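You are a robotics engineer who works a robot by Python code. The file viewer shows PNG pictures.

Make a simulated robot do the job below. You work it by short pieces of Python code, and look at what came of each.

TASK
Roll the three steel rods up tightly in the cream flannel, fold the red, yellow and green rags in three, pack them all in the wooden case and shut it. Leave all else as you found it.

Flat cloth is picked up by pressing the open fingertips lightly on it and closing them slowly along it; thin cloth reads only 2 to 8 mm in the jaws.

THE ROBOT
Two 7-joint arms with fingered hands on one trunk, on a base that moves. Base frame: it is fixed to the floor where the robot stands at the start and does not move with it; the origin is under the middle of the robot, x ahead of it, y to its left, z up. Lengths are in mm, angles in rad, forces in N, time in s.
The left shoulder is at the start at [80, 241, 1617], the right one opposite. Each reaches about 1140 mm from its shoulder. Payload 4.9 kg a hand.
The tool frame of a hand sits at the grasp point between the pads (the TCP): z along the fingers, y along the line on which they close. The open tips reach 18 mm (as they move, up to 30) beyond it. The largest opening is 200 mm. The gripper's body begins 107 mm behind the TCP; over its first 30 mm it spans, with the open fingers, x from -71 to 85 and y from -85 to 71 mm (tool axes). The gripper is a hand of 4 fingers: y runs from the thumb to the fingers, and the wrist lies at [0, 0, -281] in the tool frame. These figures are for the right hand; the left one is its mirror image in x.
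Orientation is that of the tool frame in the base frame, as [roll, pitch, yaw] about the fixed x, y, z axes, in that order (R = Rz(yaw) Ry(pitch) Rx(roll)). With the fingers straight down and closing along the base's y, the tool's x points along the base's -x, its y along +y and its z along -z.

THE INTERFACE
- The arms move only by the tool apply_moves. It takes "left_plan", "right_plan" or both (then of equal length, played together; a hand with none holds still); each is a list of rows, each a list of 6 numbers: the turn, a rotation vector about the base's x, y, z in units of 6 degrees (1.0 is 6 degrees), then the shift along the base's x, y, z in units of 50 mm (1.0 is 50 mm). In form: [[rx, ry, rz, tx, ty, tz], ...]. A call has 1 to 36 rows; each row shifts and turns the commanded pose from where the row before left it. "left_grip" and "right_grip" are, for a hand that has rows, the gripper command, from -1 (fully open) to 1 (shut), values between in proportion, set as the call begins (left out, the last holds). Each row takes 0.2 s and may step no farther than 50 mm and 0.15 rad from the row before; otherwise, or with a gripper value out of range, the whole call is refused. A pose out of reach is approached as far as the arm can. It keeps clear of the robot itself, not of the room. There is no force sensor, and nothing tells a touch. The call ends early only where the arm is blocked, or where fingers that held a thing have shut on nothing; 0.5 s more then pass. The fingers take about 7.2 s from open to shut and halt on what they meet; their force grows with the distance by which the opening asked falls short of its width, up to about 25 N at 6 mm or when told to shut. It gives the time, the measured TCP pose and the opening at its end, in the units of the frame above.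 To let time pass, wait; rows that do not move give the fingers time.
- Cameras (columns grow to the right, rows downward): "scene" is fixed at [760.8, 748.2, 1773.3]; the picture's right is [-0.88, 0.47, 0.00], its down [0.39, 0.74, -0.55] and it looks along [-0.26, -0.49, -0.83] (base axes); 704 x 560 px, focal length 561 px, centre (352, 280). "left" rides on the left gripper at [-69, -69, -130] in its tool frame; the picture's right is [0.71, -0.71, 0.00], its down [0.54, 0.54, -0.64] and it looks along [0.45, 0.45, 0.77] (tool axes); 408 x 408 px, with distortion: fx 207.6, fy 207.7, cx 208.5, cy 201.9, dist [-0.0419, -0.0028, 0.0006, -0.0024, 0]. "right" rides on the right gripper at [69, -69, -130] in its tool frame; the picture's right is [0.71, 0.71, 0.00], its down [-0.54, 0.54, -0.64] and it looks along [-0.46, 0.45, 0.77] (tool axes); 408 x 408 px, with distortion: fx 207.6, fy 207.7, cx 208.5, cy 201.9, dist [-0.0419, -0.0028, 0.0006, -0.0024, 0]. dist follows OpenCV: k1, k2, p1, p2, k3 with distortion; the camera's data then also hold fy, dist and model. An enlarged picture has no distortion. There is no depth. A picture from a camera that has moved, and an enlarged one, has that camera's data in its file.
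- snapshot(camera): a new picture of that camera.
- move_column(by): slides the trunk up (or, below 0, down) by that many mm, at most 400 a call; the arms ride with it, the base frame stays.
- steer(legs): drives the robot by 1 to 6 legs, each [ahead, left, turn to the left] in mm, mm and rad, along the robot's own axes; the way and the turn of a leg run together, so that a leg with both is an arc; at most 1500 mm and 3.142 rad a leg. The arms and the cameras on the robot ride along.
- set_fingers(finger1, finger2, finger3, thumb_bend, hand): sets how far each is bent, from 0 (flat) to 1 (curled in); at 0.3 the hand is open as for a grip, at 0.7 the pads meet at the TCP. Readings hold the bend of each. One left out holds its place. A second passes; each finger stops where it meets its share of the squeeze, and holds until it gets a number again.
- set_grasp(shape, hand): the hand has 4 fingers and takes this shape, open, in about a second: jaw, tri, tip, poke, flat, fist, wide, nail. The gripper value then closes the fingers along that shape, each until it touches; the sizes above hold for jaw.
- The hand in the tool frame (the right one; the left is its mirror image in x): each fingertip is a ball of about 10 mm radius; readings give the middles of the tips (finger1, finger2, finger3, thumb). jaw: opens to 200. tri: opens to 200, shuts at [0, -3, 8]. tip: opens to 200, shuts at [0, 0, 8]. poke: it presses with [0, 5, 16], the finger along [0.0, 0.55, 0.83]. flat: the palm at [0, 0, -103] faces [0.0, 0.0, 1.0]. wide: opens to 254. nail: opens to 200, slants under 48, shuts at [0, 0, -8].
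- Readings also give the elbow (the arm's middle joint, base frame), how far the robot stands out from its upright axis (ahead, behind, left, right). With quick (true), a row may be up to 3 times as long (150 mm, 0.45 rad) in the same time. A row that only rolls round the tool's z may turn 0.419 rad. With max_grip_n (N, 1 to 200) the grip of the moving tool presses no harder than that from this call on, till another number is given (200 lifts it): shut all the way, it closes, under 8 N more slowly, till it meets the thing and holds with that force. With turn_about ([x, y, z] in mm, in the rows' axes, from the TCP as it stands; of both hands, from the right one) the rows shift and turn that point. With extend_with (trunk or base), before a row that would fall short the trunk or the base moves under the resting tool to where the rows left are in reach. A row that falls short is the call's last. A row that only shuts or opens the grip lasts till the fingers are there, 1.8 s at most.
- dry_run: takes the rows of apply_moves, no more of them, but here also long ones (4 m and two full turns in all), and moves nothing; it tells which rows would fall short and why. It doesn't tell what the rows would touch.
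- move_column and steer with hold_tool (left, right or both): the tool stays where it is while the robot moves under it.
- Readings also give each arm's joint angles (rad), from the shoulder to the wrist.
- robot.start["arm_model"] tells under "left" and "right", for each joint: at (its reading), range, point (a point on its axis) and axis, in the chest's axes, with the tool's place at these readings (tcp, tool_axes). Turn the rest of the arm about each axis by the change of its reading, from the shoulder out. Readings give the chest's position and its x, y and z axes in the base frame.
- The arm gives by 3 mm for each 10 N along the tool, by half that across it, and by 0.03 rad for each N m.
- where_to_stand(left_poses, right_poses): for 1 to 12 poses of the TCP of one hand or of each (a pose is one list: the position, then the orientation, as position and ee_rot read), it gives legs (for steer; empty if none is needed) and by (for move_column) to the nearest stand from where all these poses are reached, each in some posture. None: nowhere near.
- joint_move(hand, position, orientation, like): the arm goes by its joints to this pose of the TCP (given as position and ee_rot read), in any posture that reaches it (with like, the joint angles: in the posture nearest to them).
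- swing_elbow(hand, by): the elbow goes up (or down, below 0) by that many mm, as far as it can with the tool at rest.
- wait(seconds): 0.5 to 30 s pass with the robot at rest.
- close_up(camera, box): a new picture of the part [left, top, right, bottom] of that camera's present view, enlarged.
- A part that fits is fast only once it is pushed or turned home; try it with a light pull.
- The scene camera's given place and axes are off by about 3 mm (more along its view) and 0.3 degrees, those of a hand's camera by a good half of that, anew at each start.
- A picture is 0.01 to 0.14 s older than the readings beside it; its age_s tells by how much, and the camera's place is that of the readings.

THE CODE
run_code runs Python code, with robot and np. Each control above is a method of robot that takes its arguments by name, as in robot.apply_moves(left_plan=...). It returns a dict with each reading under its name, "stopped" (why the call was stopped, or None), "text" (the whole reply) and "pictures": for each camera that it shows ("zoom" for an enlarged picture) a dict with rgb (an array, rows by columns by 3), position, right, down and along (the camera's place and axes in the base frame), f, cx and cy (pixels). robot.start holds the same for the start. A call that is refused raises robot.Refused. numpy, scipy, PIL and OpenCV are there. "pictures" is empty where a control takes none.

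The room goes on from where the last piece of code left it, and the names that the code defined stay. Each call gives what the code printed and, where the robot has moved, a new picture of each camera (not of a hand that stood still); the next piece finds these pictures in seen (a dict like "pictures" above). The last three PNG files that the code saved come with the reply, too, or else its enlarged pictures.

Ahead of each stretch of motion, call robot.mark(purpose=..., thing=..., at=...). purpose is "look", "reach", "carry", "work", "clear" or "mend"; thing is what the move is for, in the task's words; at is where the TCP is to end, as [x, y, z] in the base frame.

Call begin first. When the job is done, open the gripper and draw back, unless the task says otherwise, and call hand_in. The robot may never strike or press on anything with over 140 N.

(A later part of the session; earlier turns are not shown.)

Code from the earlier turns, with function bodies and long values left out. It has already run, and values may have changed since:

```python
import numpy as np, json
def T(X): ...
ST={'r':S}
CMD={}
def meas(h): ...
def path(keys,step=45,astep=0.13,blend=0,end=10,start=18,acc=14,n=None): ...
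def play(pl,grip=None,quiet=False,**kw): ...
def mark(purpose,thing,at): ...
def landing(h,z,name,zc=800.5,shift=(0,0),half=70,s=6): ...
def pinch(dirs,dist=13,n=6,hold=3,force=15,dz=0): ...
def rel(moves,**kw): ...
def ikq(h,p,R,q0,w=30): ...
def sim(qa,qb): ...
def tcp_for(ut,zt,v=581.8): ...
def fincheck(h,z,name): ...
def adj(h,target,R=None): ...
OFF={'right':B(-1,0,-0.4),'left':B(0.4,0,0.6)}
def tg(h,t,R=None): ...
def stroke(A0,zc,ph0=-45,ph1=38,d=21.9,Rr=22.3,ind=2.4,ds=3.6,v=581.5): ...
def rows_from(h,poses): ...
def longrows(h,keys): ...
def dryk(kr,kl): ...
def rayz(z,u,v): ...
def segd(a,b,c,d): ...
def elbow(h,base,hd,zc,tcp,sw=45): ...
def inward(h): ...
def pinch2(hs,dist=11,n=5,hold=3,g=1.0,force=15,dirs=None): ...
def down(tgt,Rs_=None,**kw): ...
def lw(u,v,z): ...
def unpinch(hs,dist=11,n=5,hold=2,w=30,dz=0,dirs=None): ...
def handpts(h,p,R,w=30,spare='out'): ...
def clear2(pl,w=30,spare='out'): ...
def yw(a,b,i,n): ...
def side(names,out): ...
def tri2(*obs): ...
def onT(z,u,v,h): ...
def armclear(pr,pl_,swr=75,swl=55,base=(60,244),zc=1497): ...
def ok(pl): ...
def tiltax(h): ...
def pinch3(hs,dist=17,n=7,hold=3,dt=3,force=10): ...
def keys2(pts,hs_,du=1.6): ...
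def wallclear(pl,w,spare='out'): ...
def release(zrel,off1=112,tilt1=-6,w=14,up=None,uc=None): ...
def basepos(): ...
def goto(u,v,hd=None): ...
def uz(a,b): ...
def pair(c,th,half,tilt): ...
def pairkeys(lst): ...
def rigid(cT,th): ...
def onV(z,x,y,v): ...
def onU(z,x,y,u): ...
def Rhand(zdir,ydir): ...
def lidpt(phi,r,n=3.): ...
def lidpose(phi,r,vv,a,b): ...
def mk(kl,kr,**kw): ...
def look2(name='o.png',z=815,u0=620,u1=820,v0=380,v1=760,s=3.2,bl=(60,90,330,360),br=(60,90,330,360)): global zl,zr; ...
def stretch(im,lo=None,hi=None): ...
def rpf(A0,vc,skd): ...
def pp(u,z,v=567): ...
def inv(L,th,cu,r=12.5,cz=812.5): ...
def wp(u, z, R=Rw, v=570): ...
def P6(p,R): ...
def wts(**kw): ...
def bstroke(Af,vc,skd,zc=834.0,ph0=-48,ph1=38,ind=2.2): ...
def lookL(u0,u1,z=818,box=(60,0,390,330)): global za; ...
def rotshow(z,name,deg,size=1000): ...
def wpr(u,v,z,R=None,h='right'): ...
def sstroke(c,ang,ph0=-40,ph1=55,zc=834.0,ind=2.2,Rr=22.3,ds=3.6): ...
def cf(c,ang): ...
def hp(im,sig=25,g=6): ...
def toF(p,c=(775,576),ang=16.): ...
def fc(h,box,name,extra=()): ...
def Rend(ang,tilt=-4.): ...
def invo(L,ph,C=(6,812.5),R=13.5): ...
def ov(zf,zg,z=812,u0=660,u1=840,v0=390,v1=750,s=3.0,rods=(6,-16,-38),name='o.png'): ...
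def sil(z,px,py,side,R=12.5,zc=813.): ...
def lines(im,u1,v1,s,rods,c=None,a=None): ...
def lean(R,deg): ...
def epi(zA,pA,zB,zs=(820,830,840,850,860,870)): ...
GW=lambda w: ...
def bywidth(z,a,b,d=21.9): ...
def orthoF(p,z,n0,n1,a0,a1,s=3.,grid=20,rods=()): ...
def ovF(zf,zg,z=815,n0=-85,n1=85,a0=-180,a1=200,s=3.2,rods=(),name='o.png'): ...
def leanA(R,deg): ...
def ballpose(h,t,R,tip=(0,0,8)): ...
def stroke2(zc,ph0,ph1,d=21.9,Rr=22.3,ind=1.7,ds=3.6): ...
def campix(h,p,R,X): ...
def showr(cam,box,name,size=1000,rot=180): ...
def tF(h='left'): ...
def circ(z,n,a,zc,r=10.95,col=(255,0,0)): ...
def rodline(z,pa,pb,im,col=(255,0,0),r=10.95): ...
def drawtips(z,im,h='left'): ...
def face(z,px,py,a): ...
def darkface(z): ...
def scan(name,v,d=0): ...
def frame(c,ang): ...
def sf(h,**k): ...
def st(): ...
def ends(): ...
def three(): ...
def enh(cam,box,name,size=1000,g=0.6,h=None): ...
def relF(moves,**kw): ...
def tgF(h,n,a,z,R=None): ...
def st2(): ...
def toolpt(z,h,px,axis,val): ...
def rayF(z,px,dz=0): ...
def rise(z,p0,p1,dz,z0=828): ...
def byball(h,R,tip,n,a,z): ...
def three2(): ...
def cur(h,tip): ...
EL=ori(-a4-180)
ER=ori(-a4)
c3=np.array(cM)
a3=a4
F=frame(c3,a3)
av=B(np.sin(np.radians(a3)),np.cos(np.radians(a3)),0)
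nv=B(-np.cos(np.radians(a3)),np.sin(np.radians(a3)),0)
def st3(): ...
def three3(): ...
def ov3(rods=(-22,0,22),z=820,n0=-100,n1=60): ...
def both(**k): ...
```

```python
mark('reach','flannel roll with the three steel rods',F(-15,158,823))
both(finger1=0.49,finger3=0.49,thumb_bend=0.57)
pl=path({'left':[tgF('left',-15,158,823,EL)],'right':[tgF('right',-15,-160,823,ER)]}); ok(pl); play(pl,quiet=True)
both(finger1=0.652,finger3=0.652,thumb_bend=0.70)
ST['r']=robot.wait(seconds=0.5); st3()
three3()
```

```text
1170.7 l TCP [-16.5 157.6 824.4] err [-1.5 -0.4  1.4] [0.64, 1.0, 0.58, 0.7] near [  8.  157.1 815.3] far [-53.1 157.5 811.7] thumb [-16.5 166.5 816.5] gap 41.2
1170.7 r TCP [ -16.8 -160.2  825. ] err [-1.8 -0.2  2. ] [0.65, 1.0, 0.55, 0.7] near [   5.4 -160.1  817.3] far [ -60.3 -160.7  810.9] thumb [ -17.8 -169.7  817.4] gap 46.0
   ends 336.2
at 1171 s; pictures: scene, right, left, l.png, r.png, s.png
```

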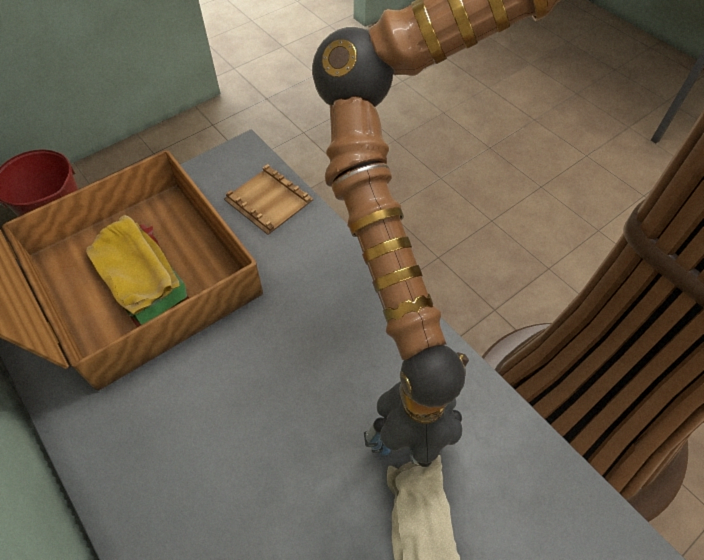

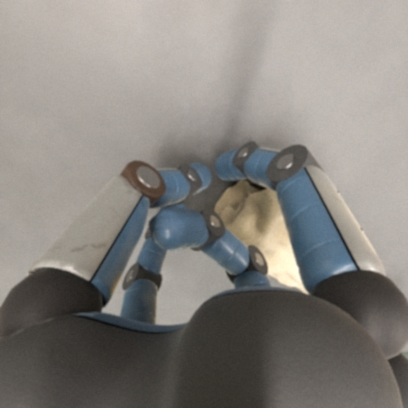

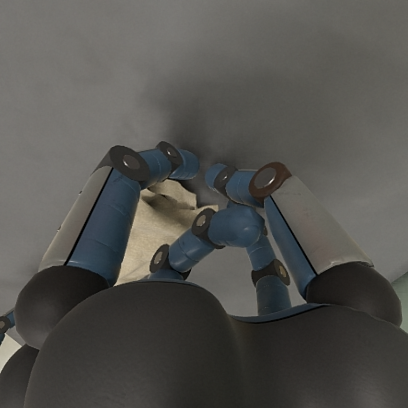

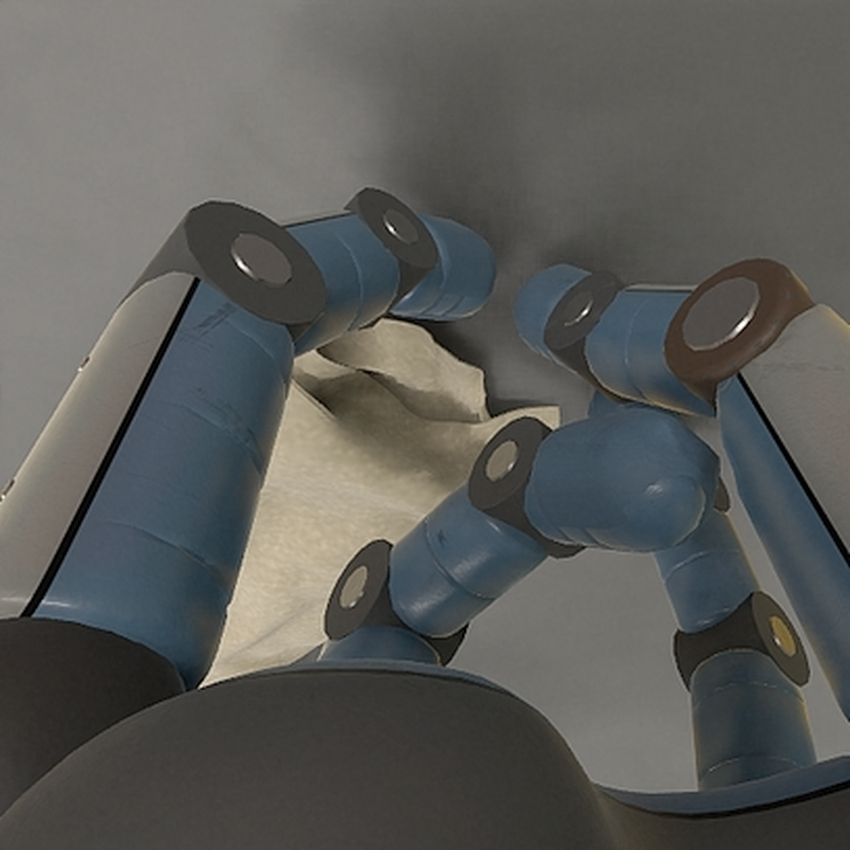

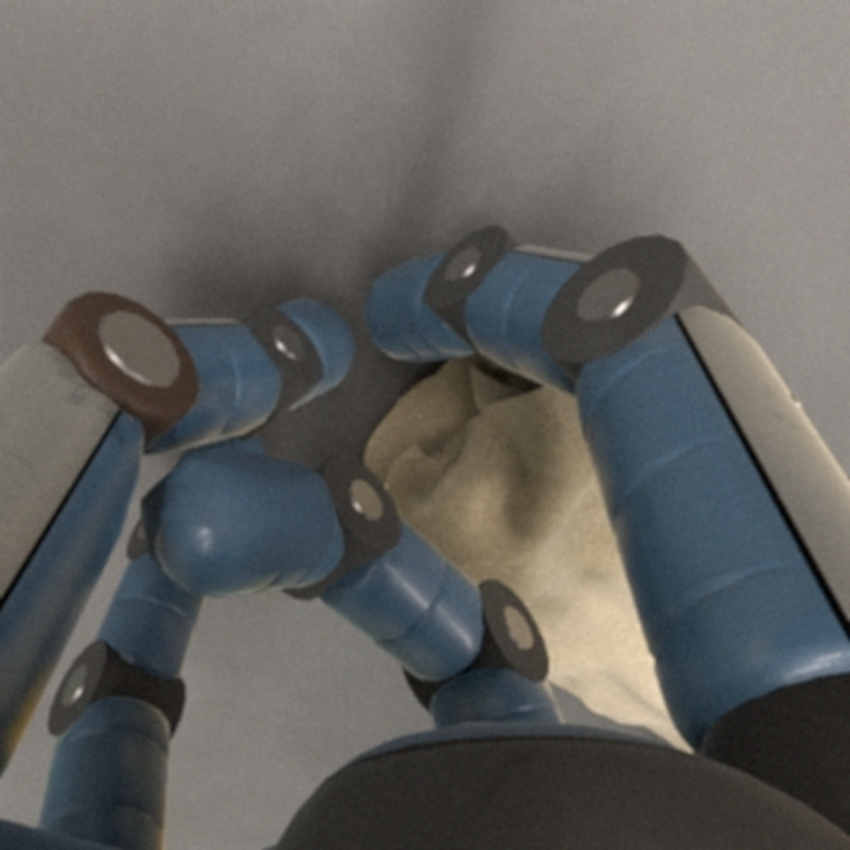

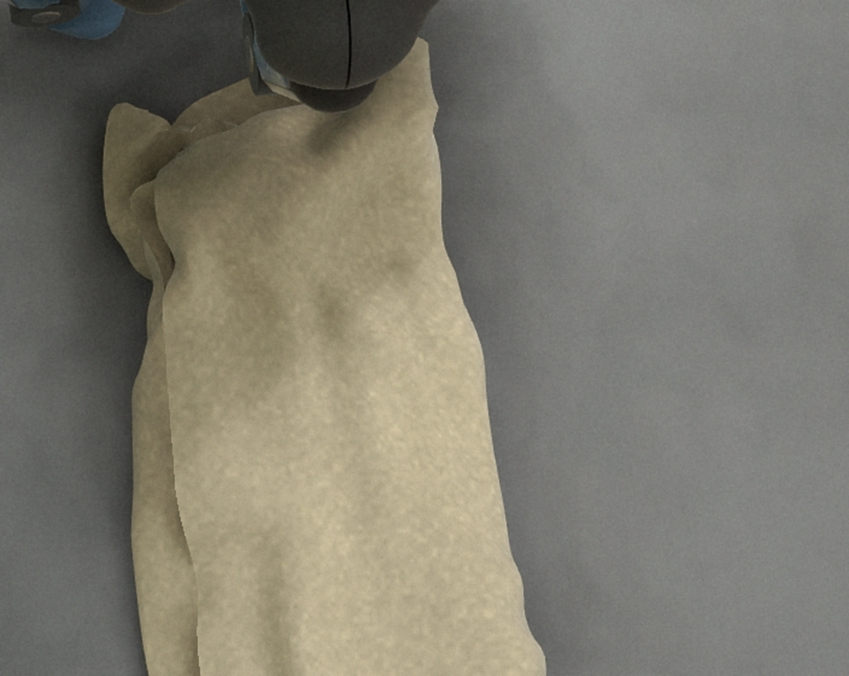

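```python
play(rel({'left':[(0,0,7)],'right':[(0,0,7)]},n=1),quiet=True); st3()
both(finger1=0.652,finger3=0.652); st3()
for h in ('left','right'): print(h,np.round(np.array(ST['r'][h+'_fingertips']) if h+'_fingertips' in ST['r'] else 0,1))
print(ST['r']['text'])
```

```text
1171.4 l TCP [-15.1 158.  830.1] err [-0.1  0.   0.1] [0.65, 1.0, 0.6, 0.7] near [  7.8 157.7 822.3] far [-46.5 158.  817.3] thumb [-15.  167.  822.2] gap 34.5
1171.4 r TCP [ -15.3 -160.7  829.8] err [-0.3 -0.7 -0.2] [0.65, 1.0, 0.56, 0.7] near [   7.  -160.6  822.3] far [ -54.9 -160.6  816.4] thumb [ -15.8 -169.9  821.5] gap 42.2
   ends 336.9
1173.1 l TCP [-15.4 157.8 829.8] err [-0.4 -0.2 -0.2] [0.65, 1.0, 0.65, 0.7] near [  7.6 157.5 822. ] far [-37.4 157.3 821.3] thumb [-15.2 166.7 821.9] gap 25.0
1173.1 r TCP [ -15.3 -160.8  829.5] err [-0.3 -0.8 -0.5] [0.65, 1.0, 0.65, 0.7] near [   7.  -160.7  822. ] far [ -37.2 -160.9  821.2] thumb [ -15.8 -170.   821.2] gap 24.2
   ends 336.7
left [[-22.9   0.3   7.9]
 [  0.  -26.1 -57.4]
 [ 22.1   0.4   8.4]
 [ -0.1  -9.    7.9]]
right [[ 22.3   0.2   7.5]
 [ -0.2 -26.2 -58.8]
 [-21.9  -0.2   8.3]
 [ -0.4  -9.2   8.3]]
t: 1173.1
left_position: [651.5, 824.6, 829.8]
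left_ee_rot: [3.138, 0.003, -0.382]
left_grip_width: 9.4
left_shape: fingers
left_bend: [0.65, 1.0, 0.65, 0.7]
left_fingertips: [[-22.9, 0.3, 7.9], [0.0, -26.1, -57.4], [22.1, 0.4, 8.4], [-0.1, -9.0, 7.9]]
left_joint angles: [0.449, 1.279, -2.11, 1.222, 1.447, -0.974, -1.229]
left_elbow: [366.0, 1018.0, 1350.0]
right_position: [533.3, 528.8, 829.5]
right_ee_rot: [-3.14, 0.0, 2.768]
right_grip_width: 9.2
right_shape: fingers
right_bend: [0.65, 1.0, 0.65, 0.7]
right_fingertips: [[22.3, 0.2, 7.5], [-0.2, -26.2, -58.8], [-21.9, -0.2, 8.3], [-0.4, -9.2, 8.3]]
right_joint angles: [0.665, 1.164, -2.117, 1.724, 1.031, -1.147, 0.267]
right_elbow: [452.0, 167.0, 1302.0]
trunk travel left (down, up): [-517.0, 323.0]
robot x, y, heading: [-38.5, 550.8, 0.166]
stands out: [800.0, 300.0, 480.0, 540.0]
chest position: [-30.0, 552.6, 1498.5]
chest axes: [[0.9859, 0.1672, -0.0052], [-0.1672, 0.9859, 0.0001], [0.0051, 0.0008, 1.0]]
at 1173 s; pictures: scene, right, left
```

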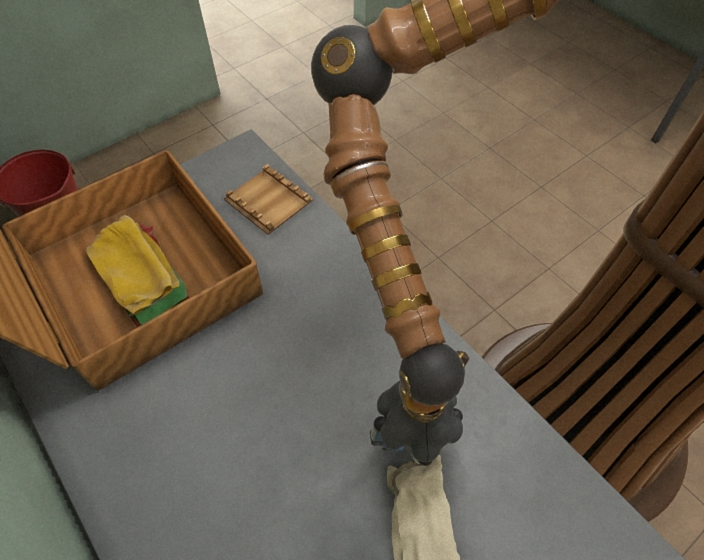

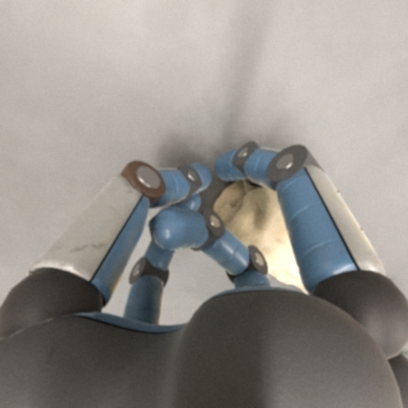

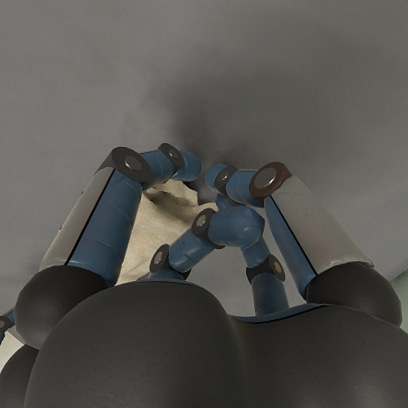

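```python
ov3(rods=(-37,-15,7),z=822)
```

```text
at 1173 s; pictures: o.png
```

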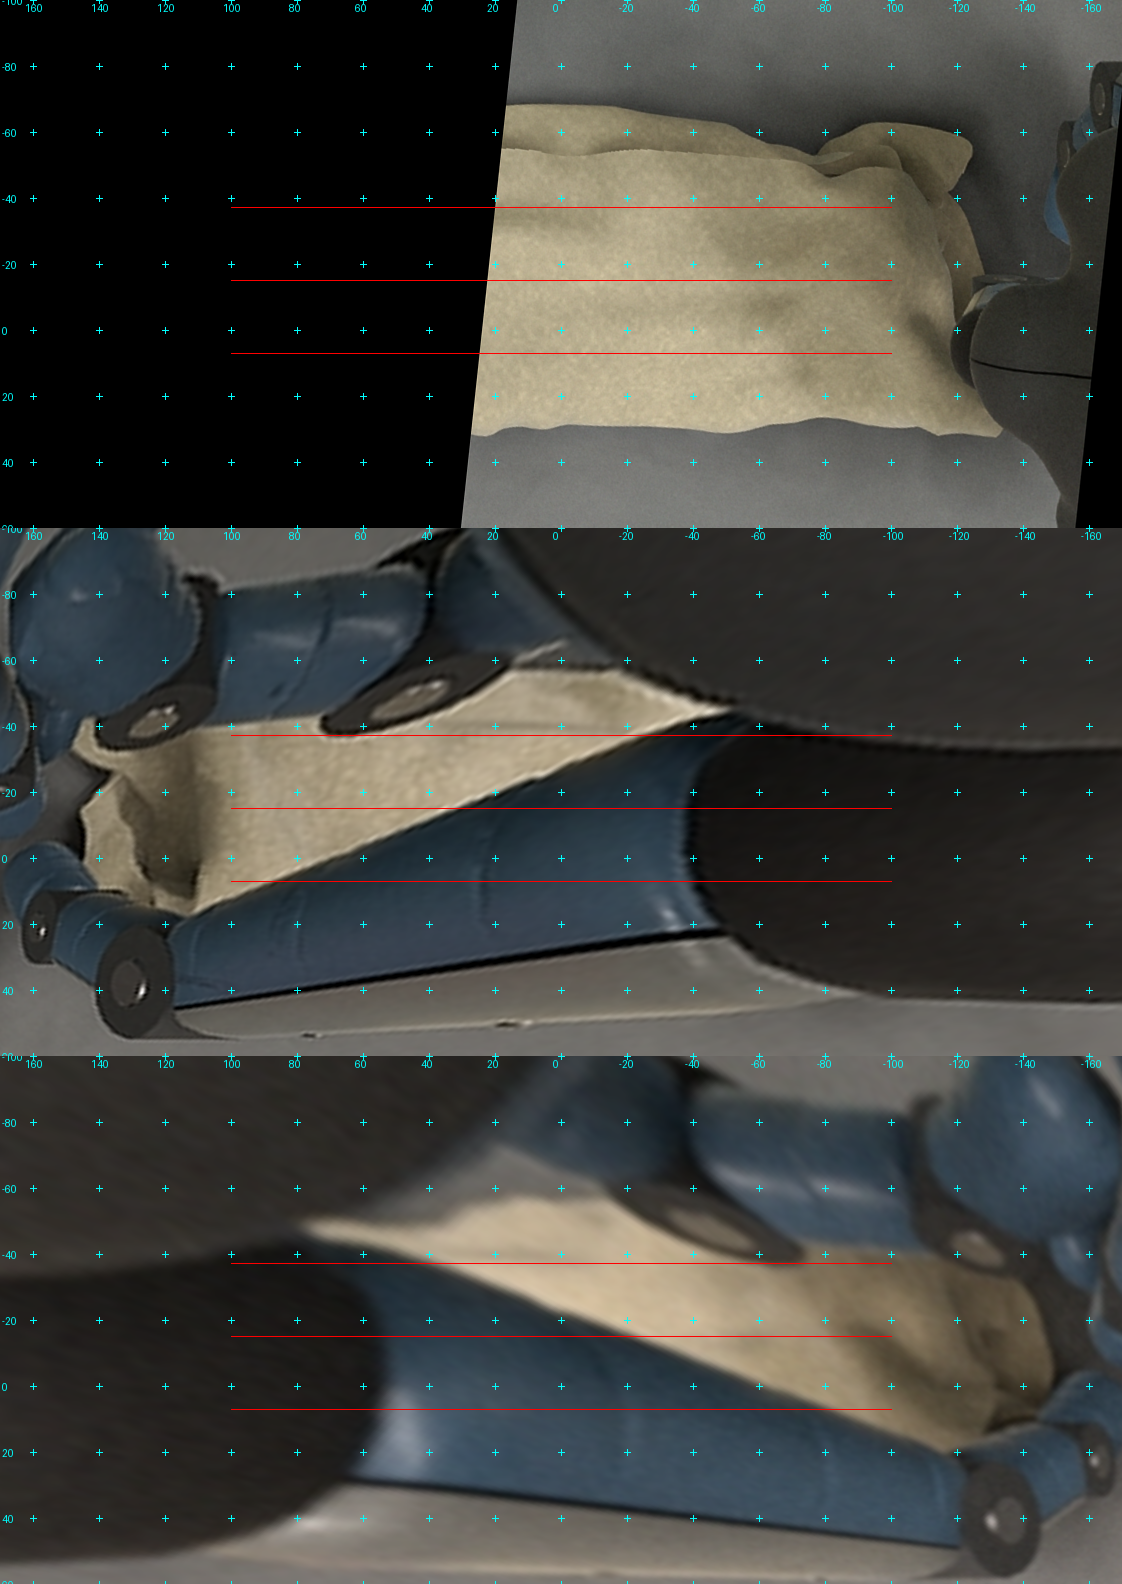

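```python
def st4():
    r=ST['r']; P={}
    for h in ('left','right'):
        p=T(meas(h)[0]); e=meas(h)[0]-CMD[h][0]-OFF[h]; P[h]=t=np.array(tF(h)); ft=np.array(r[h+'_fingertips'])
        print('%.1f'%r['t'],h[0],'TCP',np.r_[toF(p,c3,a3),p[2]].round(1),'err',np.round([e@nv,e@av,e[2]],1),r[h+'_bend'],'near',t[0],'thumb',t[3],'far',t[2],'defl',-ft[0,1],-ft[3,1],-ft[2,1])
    print('   ends near %.1f mid %.1f far %.1f'%tuple(np.linalg.norm(P['left'][i]-P['right'][i]) for i in (0,3,2)))
mark('reach','flannel roll with the three steel rods',F(-15,104,820.5))
pl=path({'left':[tgF('left',-14.5,143,820.8,EL),tgF('left',-14.5,104,820.5,EL)],'right':[tgF('right',-14.5,-146,820.8,ER),tgF('right',-14.5,-108,820.5,ER)]},step=10,start=8,end=4,acc=4); ok(pl); play(pl,quiet=True); st4()
three3()
```

```text
1175.0 l TCP [-15.2 105.8 820.5] err [-0.7  1.8  0. ] [0.65, 1.0, 0.65, 0.7] near [  7.  108.7 812.8] thumb [-15.1 114.8 812.6] far [-36.7 110.2 812.7] defl 2.8 9.0 4.4
1175.0 r TCP [ -15.3 -110.   819.9] err [-0.8 -2.  -0.6] [0.65, 1.0, 0.66, 0.7] near [   5.9 -113.5  811.8] thumb [ -15.7 -119.2  811.7] far [ -36.1 -113.8  813.1] defl 3.4 9.2 3.9
   ends near 222.2 mid 234.0 far 224.0
at 1175 s; pictures: scene, right, left, l.png, r.png, s.png
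```

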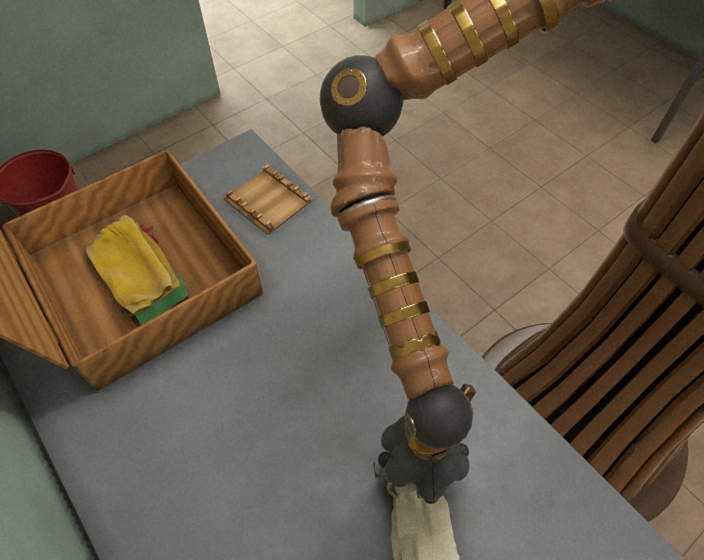

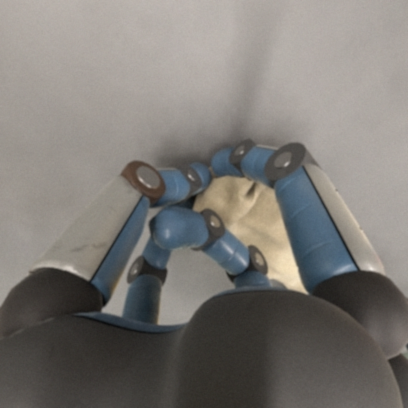

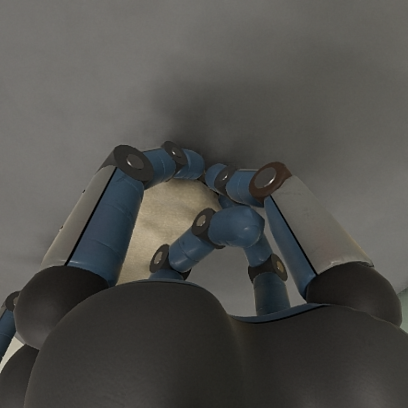

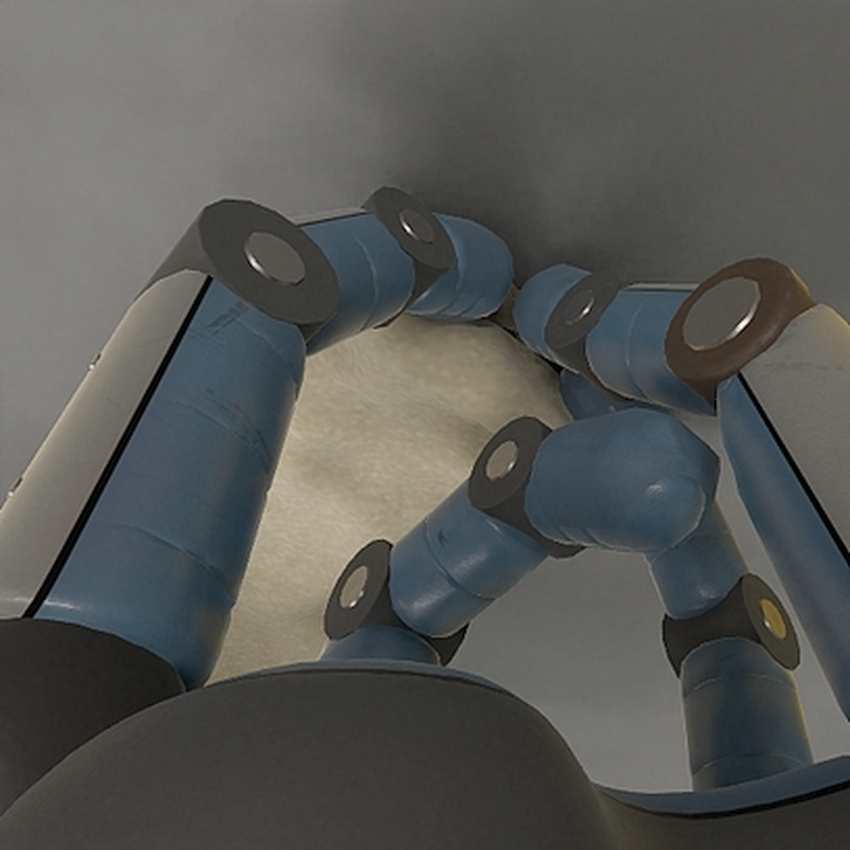

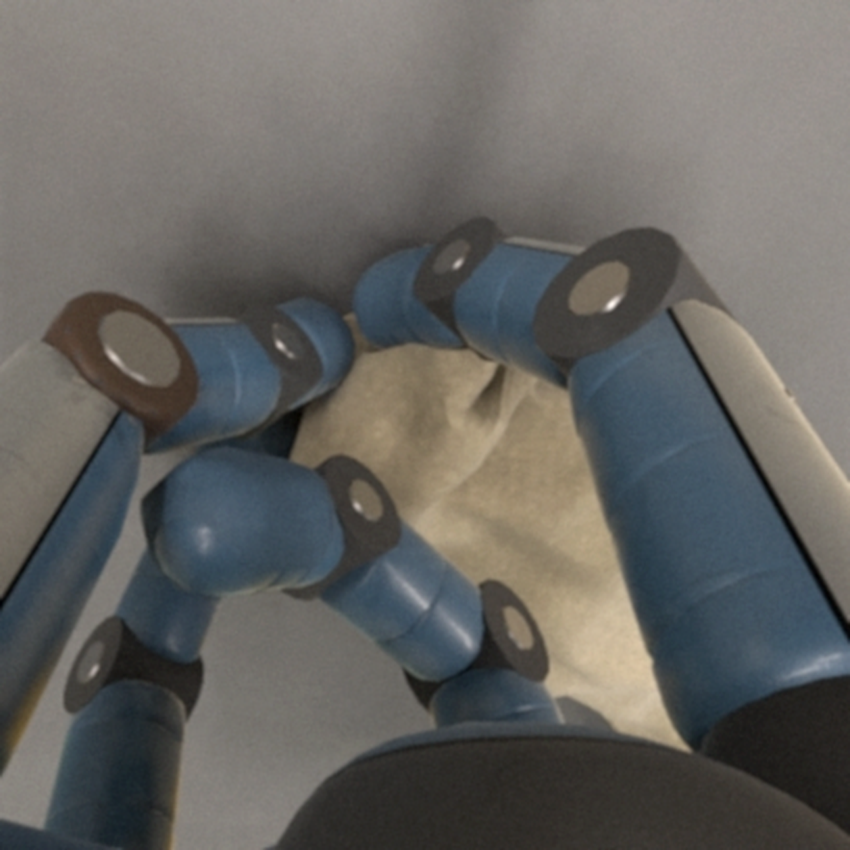

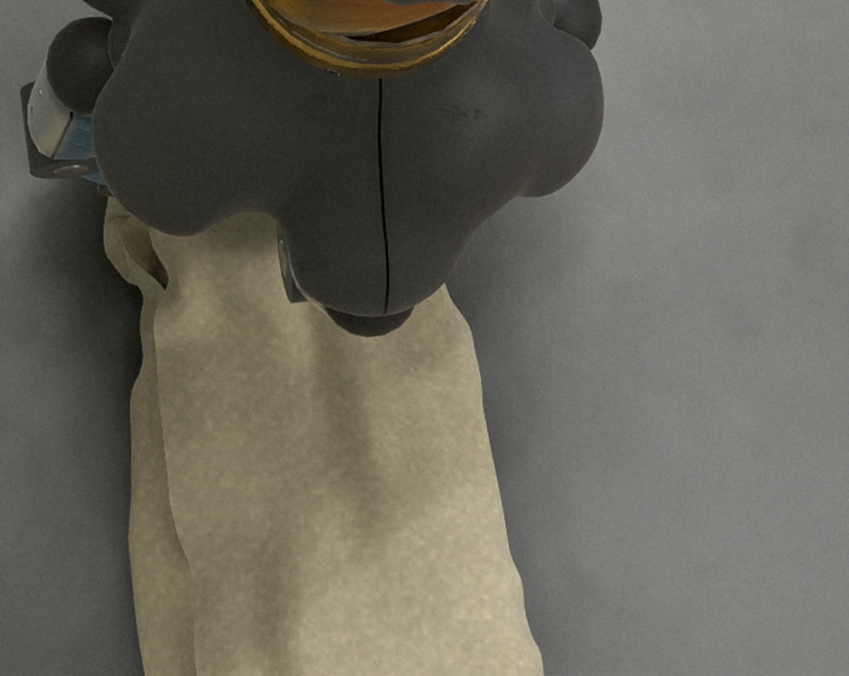

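```python
play(relF({'left':[(0,-9,0)],'right':[(0,9,0)]},n=3),quiet=True); st4()
three3()
```

```text
1176.1 l TCP [-14.6 101.6 820.8] err [-0.1  6.6  0.3] [0.65, 1.0, 0.65, 0.7] near [  7.6 111.4 813.2] thumb [-14.5 110.7 813. ] far [-36.1 109.6 812. ] defl 9.7 9.0 8.0
1176.1 r TCP [ -16.  -104.4  820. ] err [-1.5 -5.4 -0.5] [0.65, 1.0, 0.66, 0.7] near [   6.5 -110.6  812. ] thumb [ -16.5 -114.6  812.2] far [ -36.7 -112.2  813.3] defl 6.0 10.1 7.8
   ends near 222.0 mid 225.3 far 221.8
at 1176 s; pictures: scene, right, left, l.png, r.png, s.png
```

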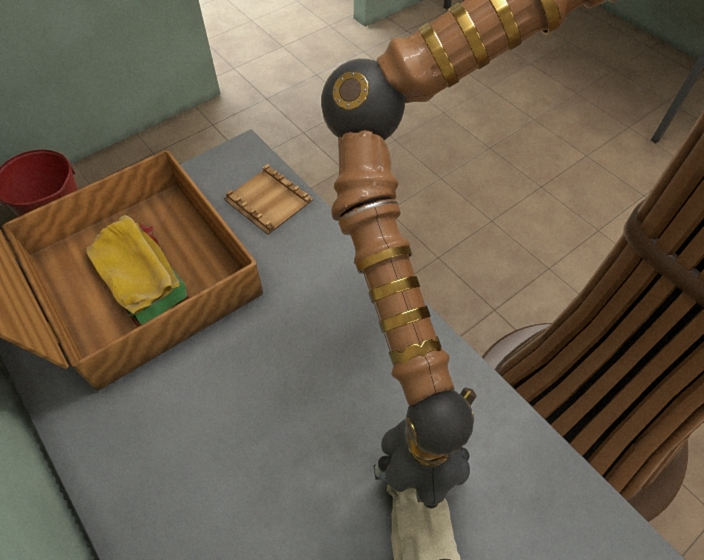

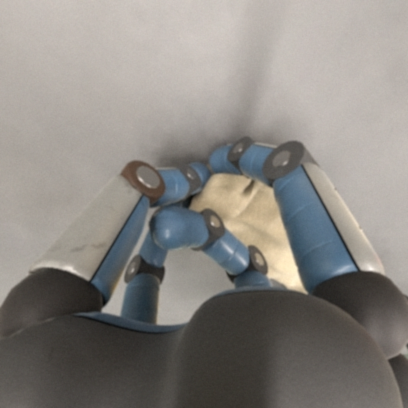

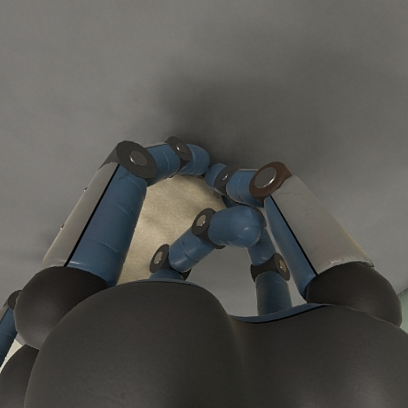

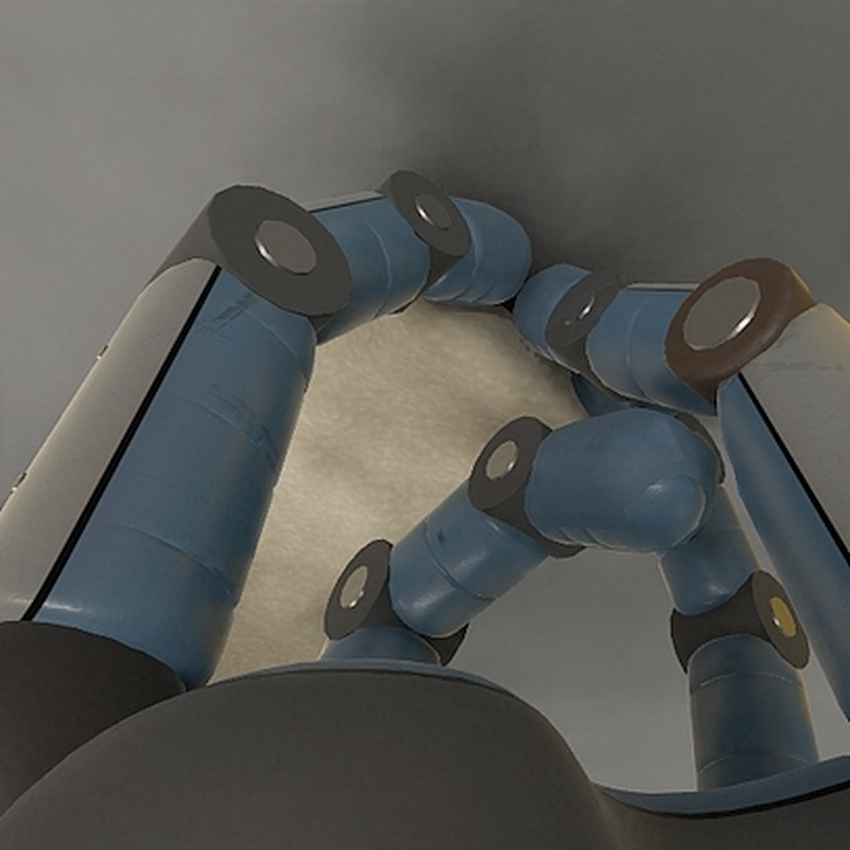

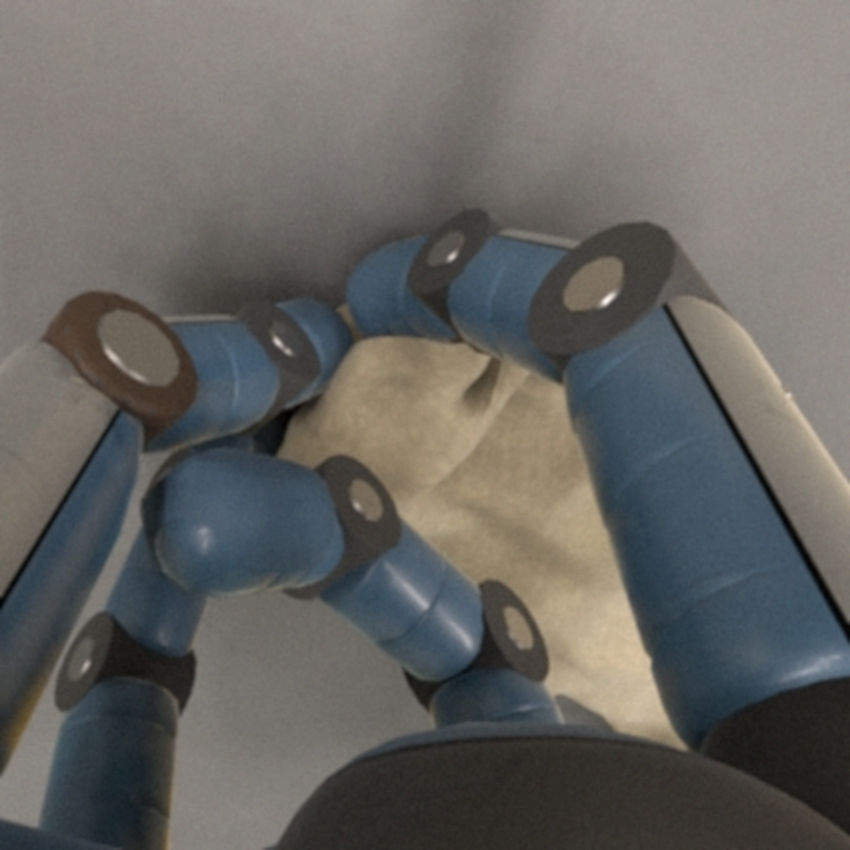

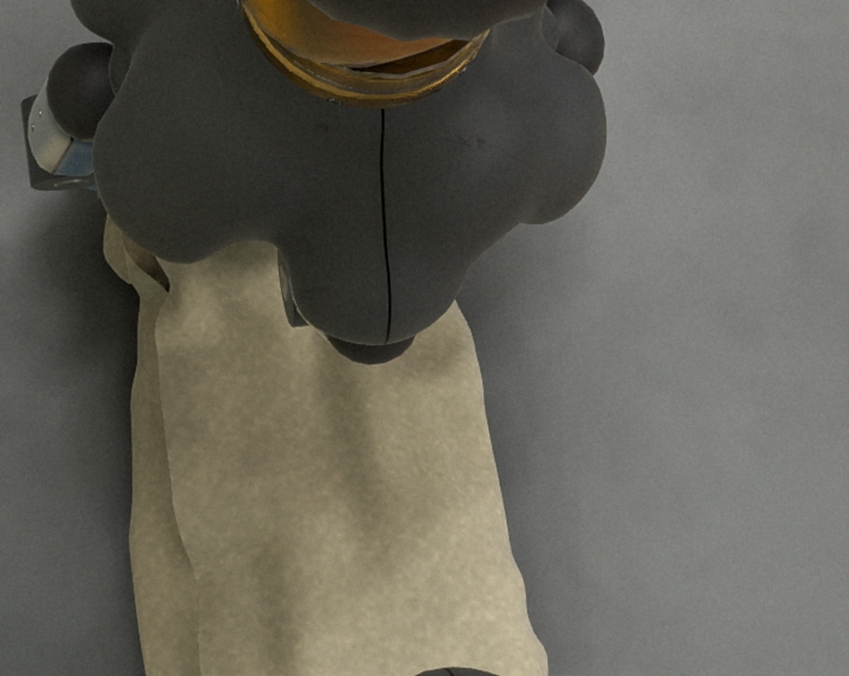

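```python
play(relF({'left':[(0,-4,0)],'right':[(0,4,0)]},n=2),quiet=True); st4()
mark('carry','flannel roll with the three steel rods',F(-15,0,835))
play(rel({'left':[(0,0,14)],'right':[(0,0,14)]},n=5),quiet=True); st4()
three3()
```

```text
1177.0 l TCP [-15.3  99.9 821.1] err [-0.8  8.9  0.6] [0.65, 1.0, 0.65, 0.7] near [  6.3 111.5 812.6] thumb [-15.4 110.  812.5] far [-36.8 110.8 813.7] defl 11.5 10.0 10.7
1177.0 r TCP [ -15.6 -102.   820. ] err [-1.1 -7.  -0.5] [0.64, 1.0, 0.66, 0.7] near [   7.7 -110.2  812.5] thumb [ -16.2 -112.2  812.2] far [ -37.2 -111.8  813.4] defl 8.0 10.1 9.8
   ends near 221.7 mid 222.2 far 222.6
1178.5 l TCP [-15.2  99.7 833.9] err [-0.7  8.7 -0.6] [0.65, 1.0, 0.65, 0.7] near [  7.7 110.8 826.3] thumb [-15.3 109.8 825.3] far [-37.  110.4 826.6] defl 11.1 10.0 10.6
1178.5 r TCP [ -15.  -101.2  831.6] err [-0.5 -6.2 -2.9] [0.65, 1.0, 0.65, 0.7] near [   5.3 -109.   822.4] thumb [ -15.6 -111.4  823.8] far [ -37.9 -111.3  824.4] defl 7.5 10.1 10.1
   ends near 219.8 mid 221.2 far 221.7
at 1179 s; pictures: scene, right, left, l.png, r.png, s.png
```

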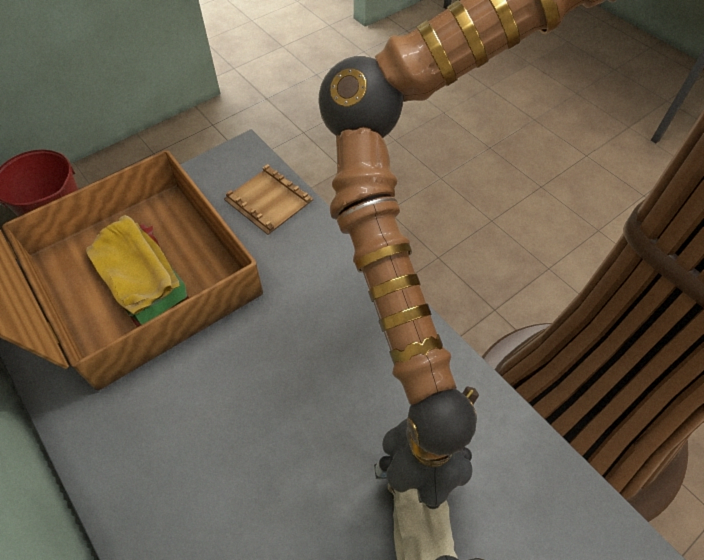

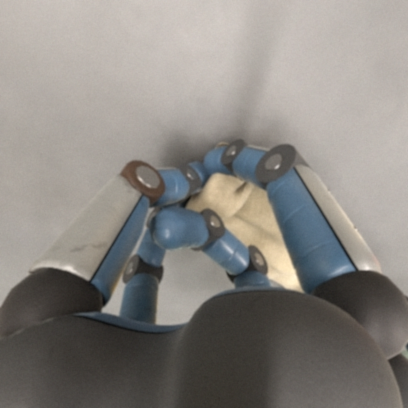

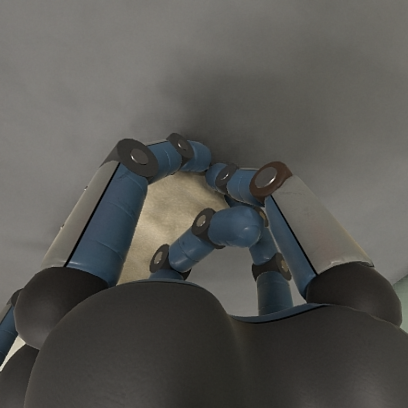

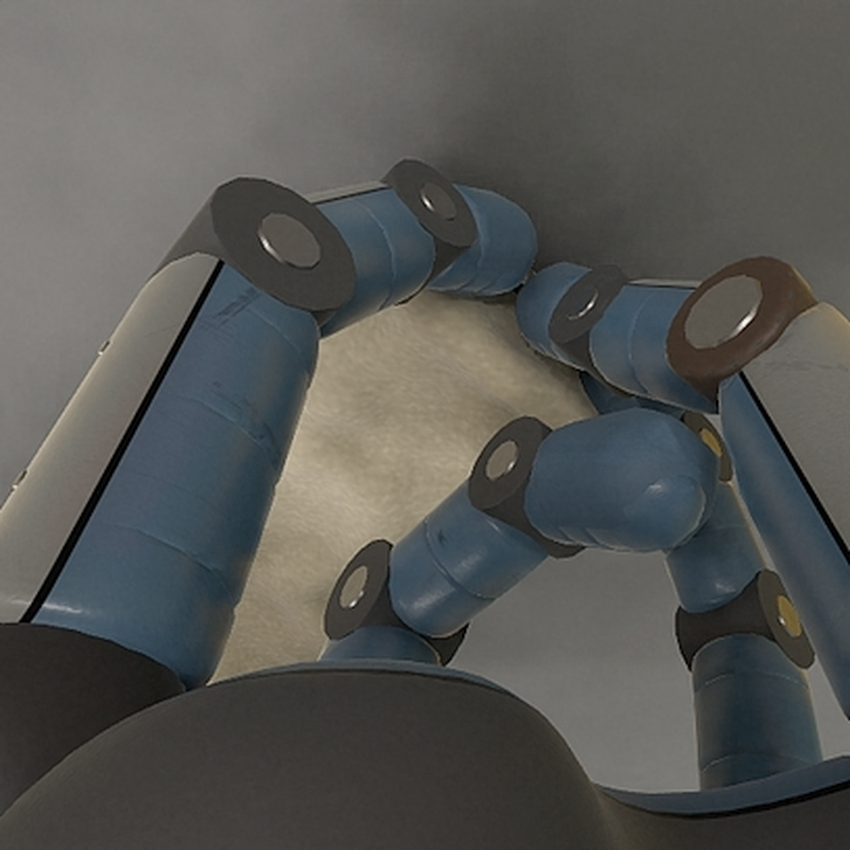

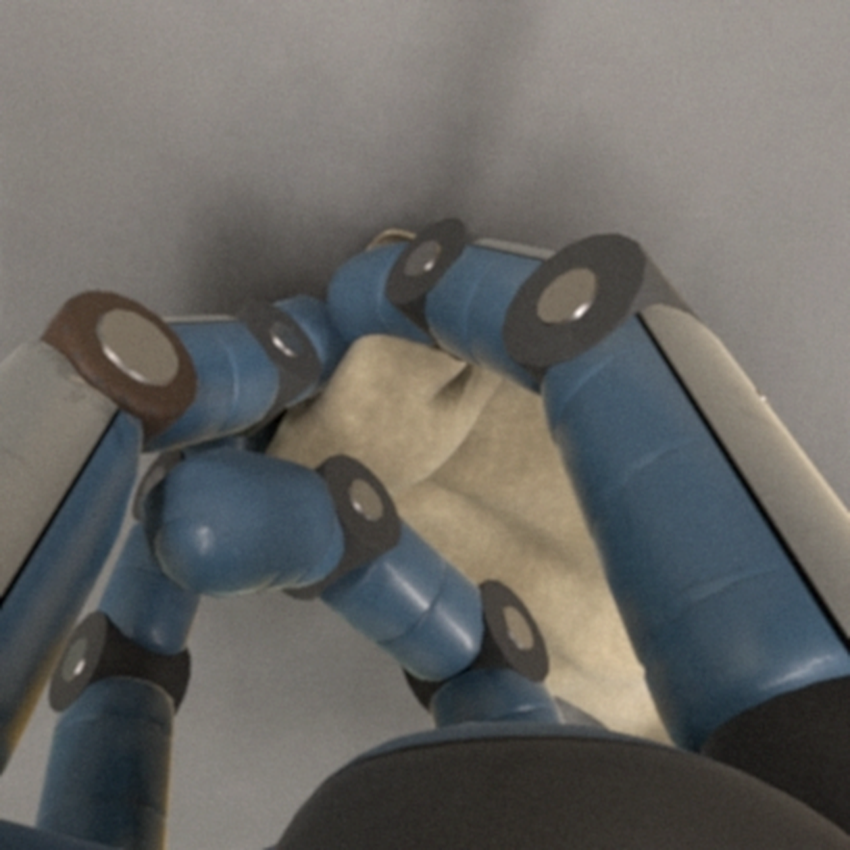

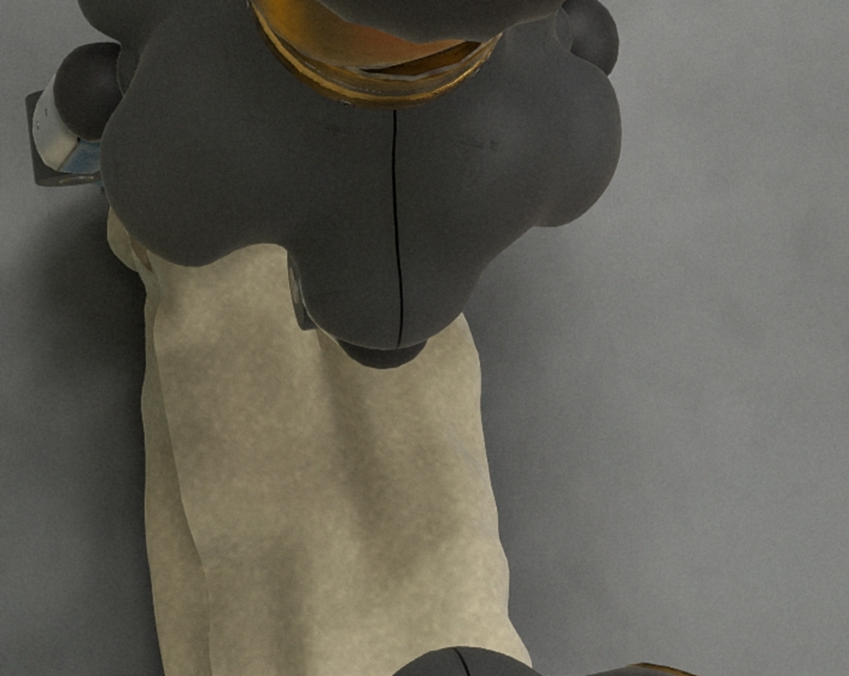

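```python
play(rel({'left':[(0,0,7)],'right':[(0,0,8)]},n=3),quiet=True); st4()
three3()
```

```text
1179.9 l TCP [-14.9  99.  840.9] err [-0.4  8.  -0.6] [0.65, 1.0, 0.65, 0.7] near [  8.  110.1 833.2] thumb [-15.  109.1 832.3] far [-36.7 109.8 833.6] defl 11.1 10.0 10.6
1179.9 r TCP [ -14.8 -101.7  839.7] err [-0.3 -6.7 -2.8] [0.66, 1.0, 0.65, 0.71] near [   4.1 -109.6  831.6] thumb [ -15.3 -111.9  831.9] far [ -37.6 -111.8  832.5] defl 7.8 10.1 10.1
   ends near 219.7 mid 221.0 far 221.6
at 1182 s; pictures: scene, right, left, l.png, r.png, s.png
```

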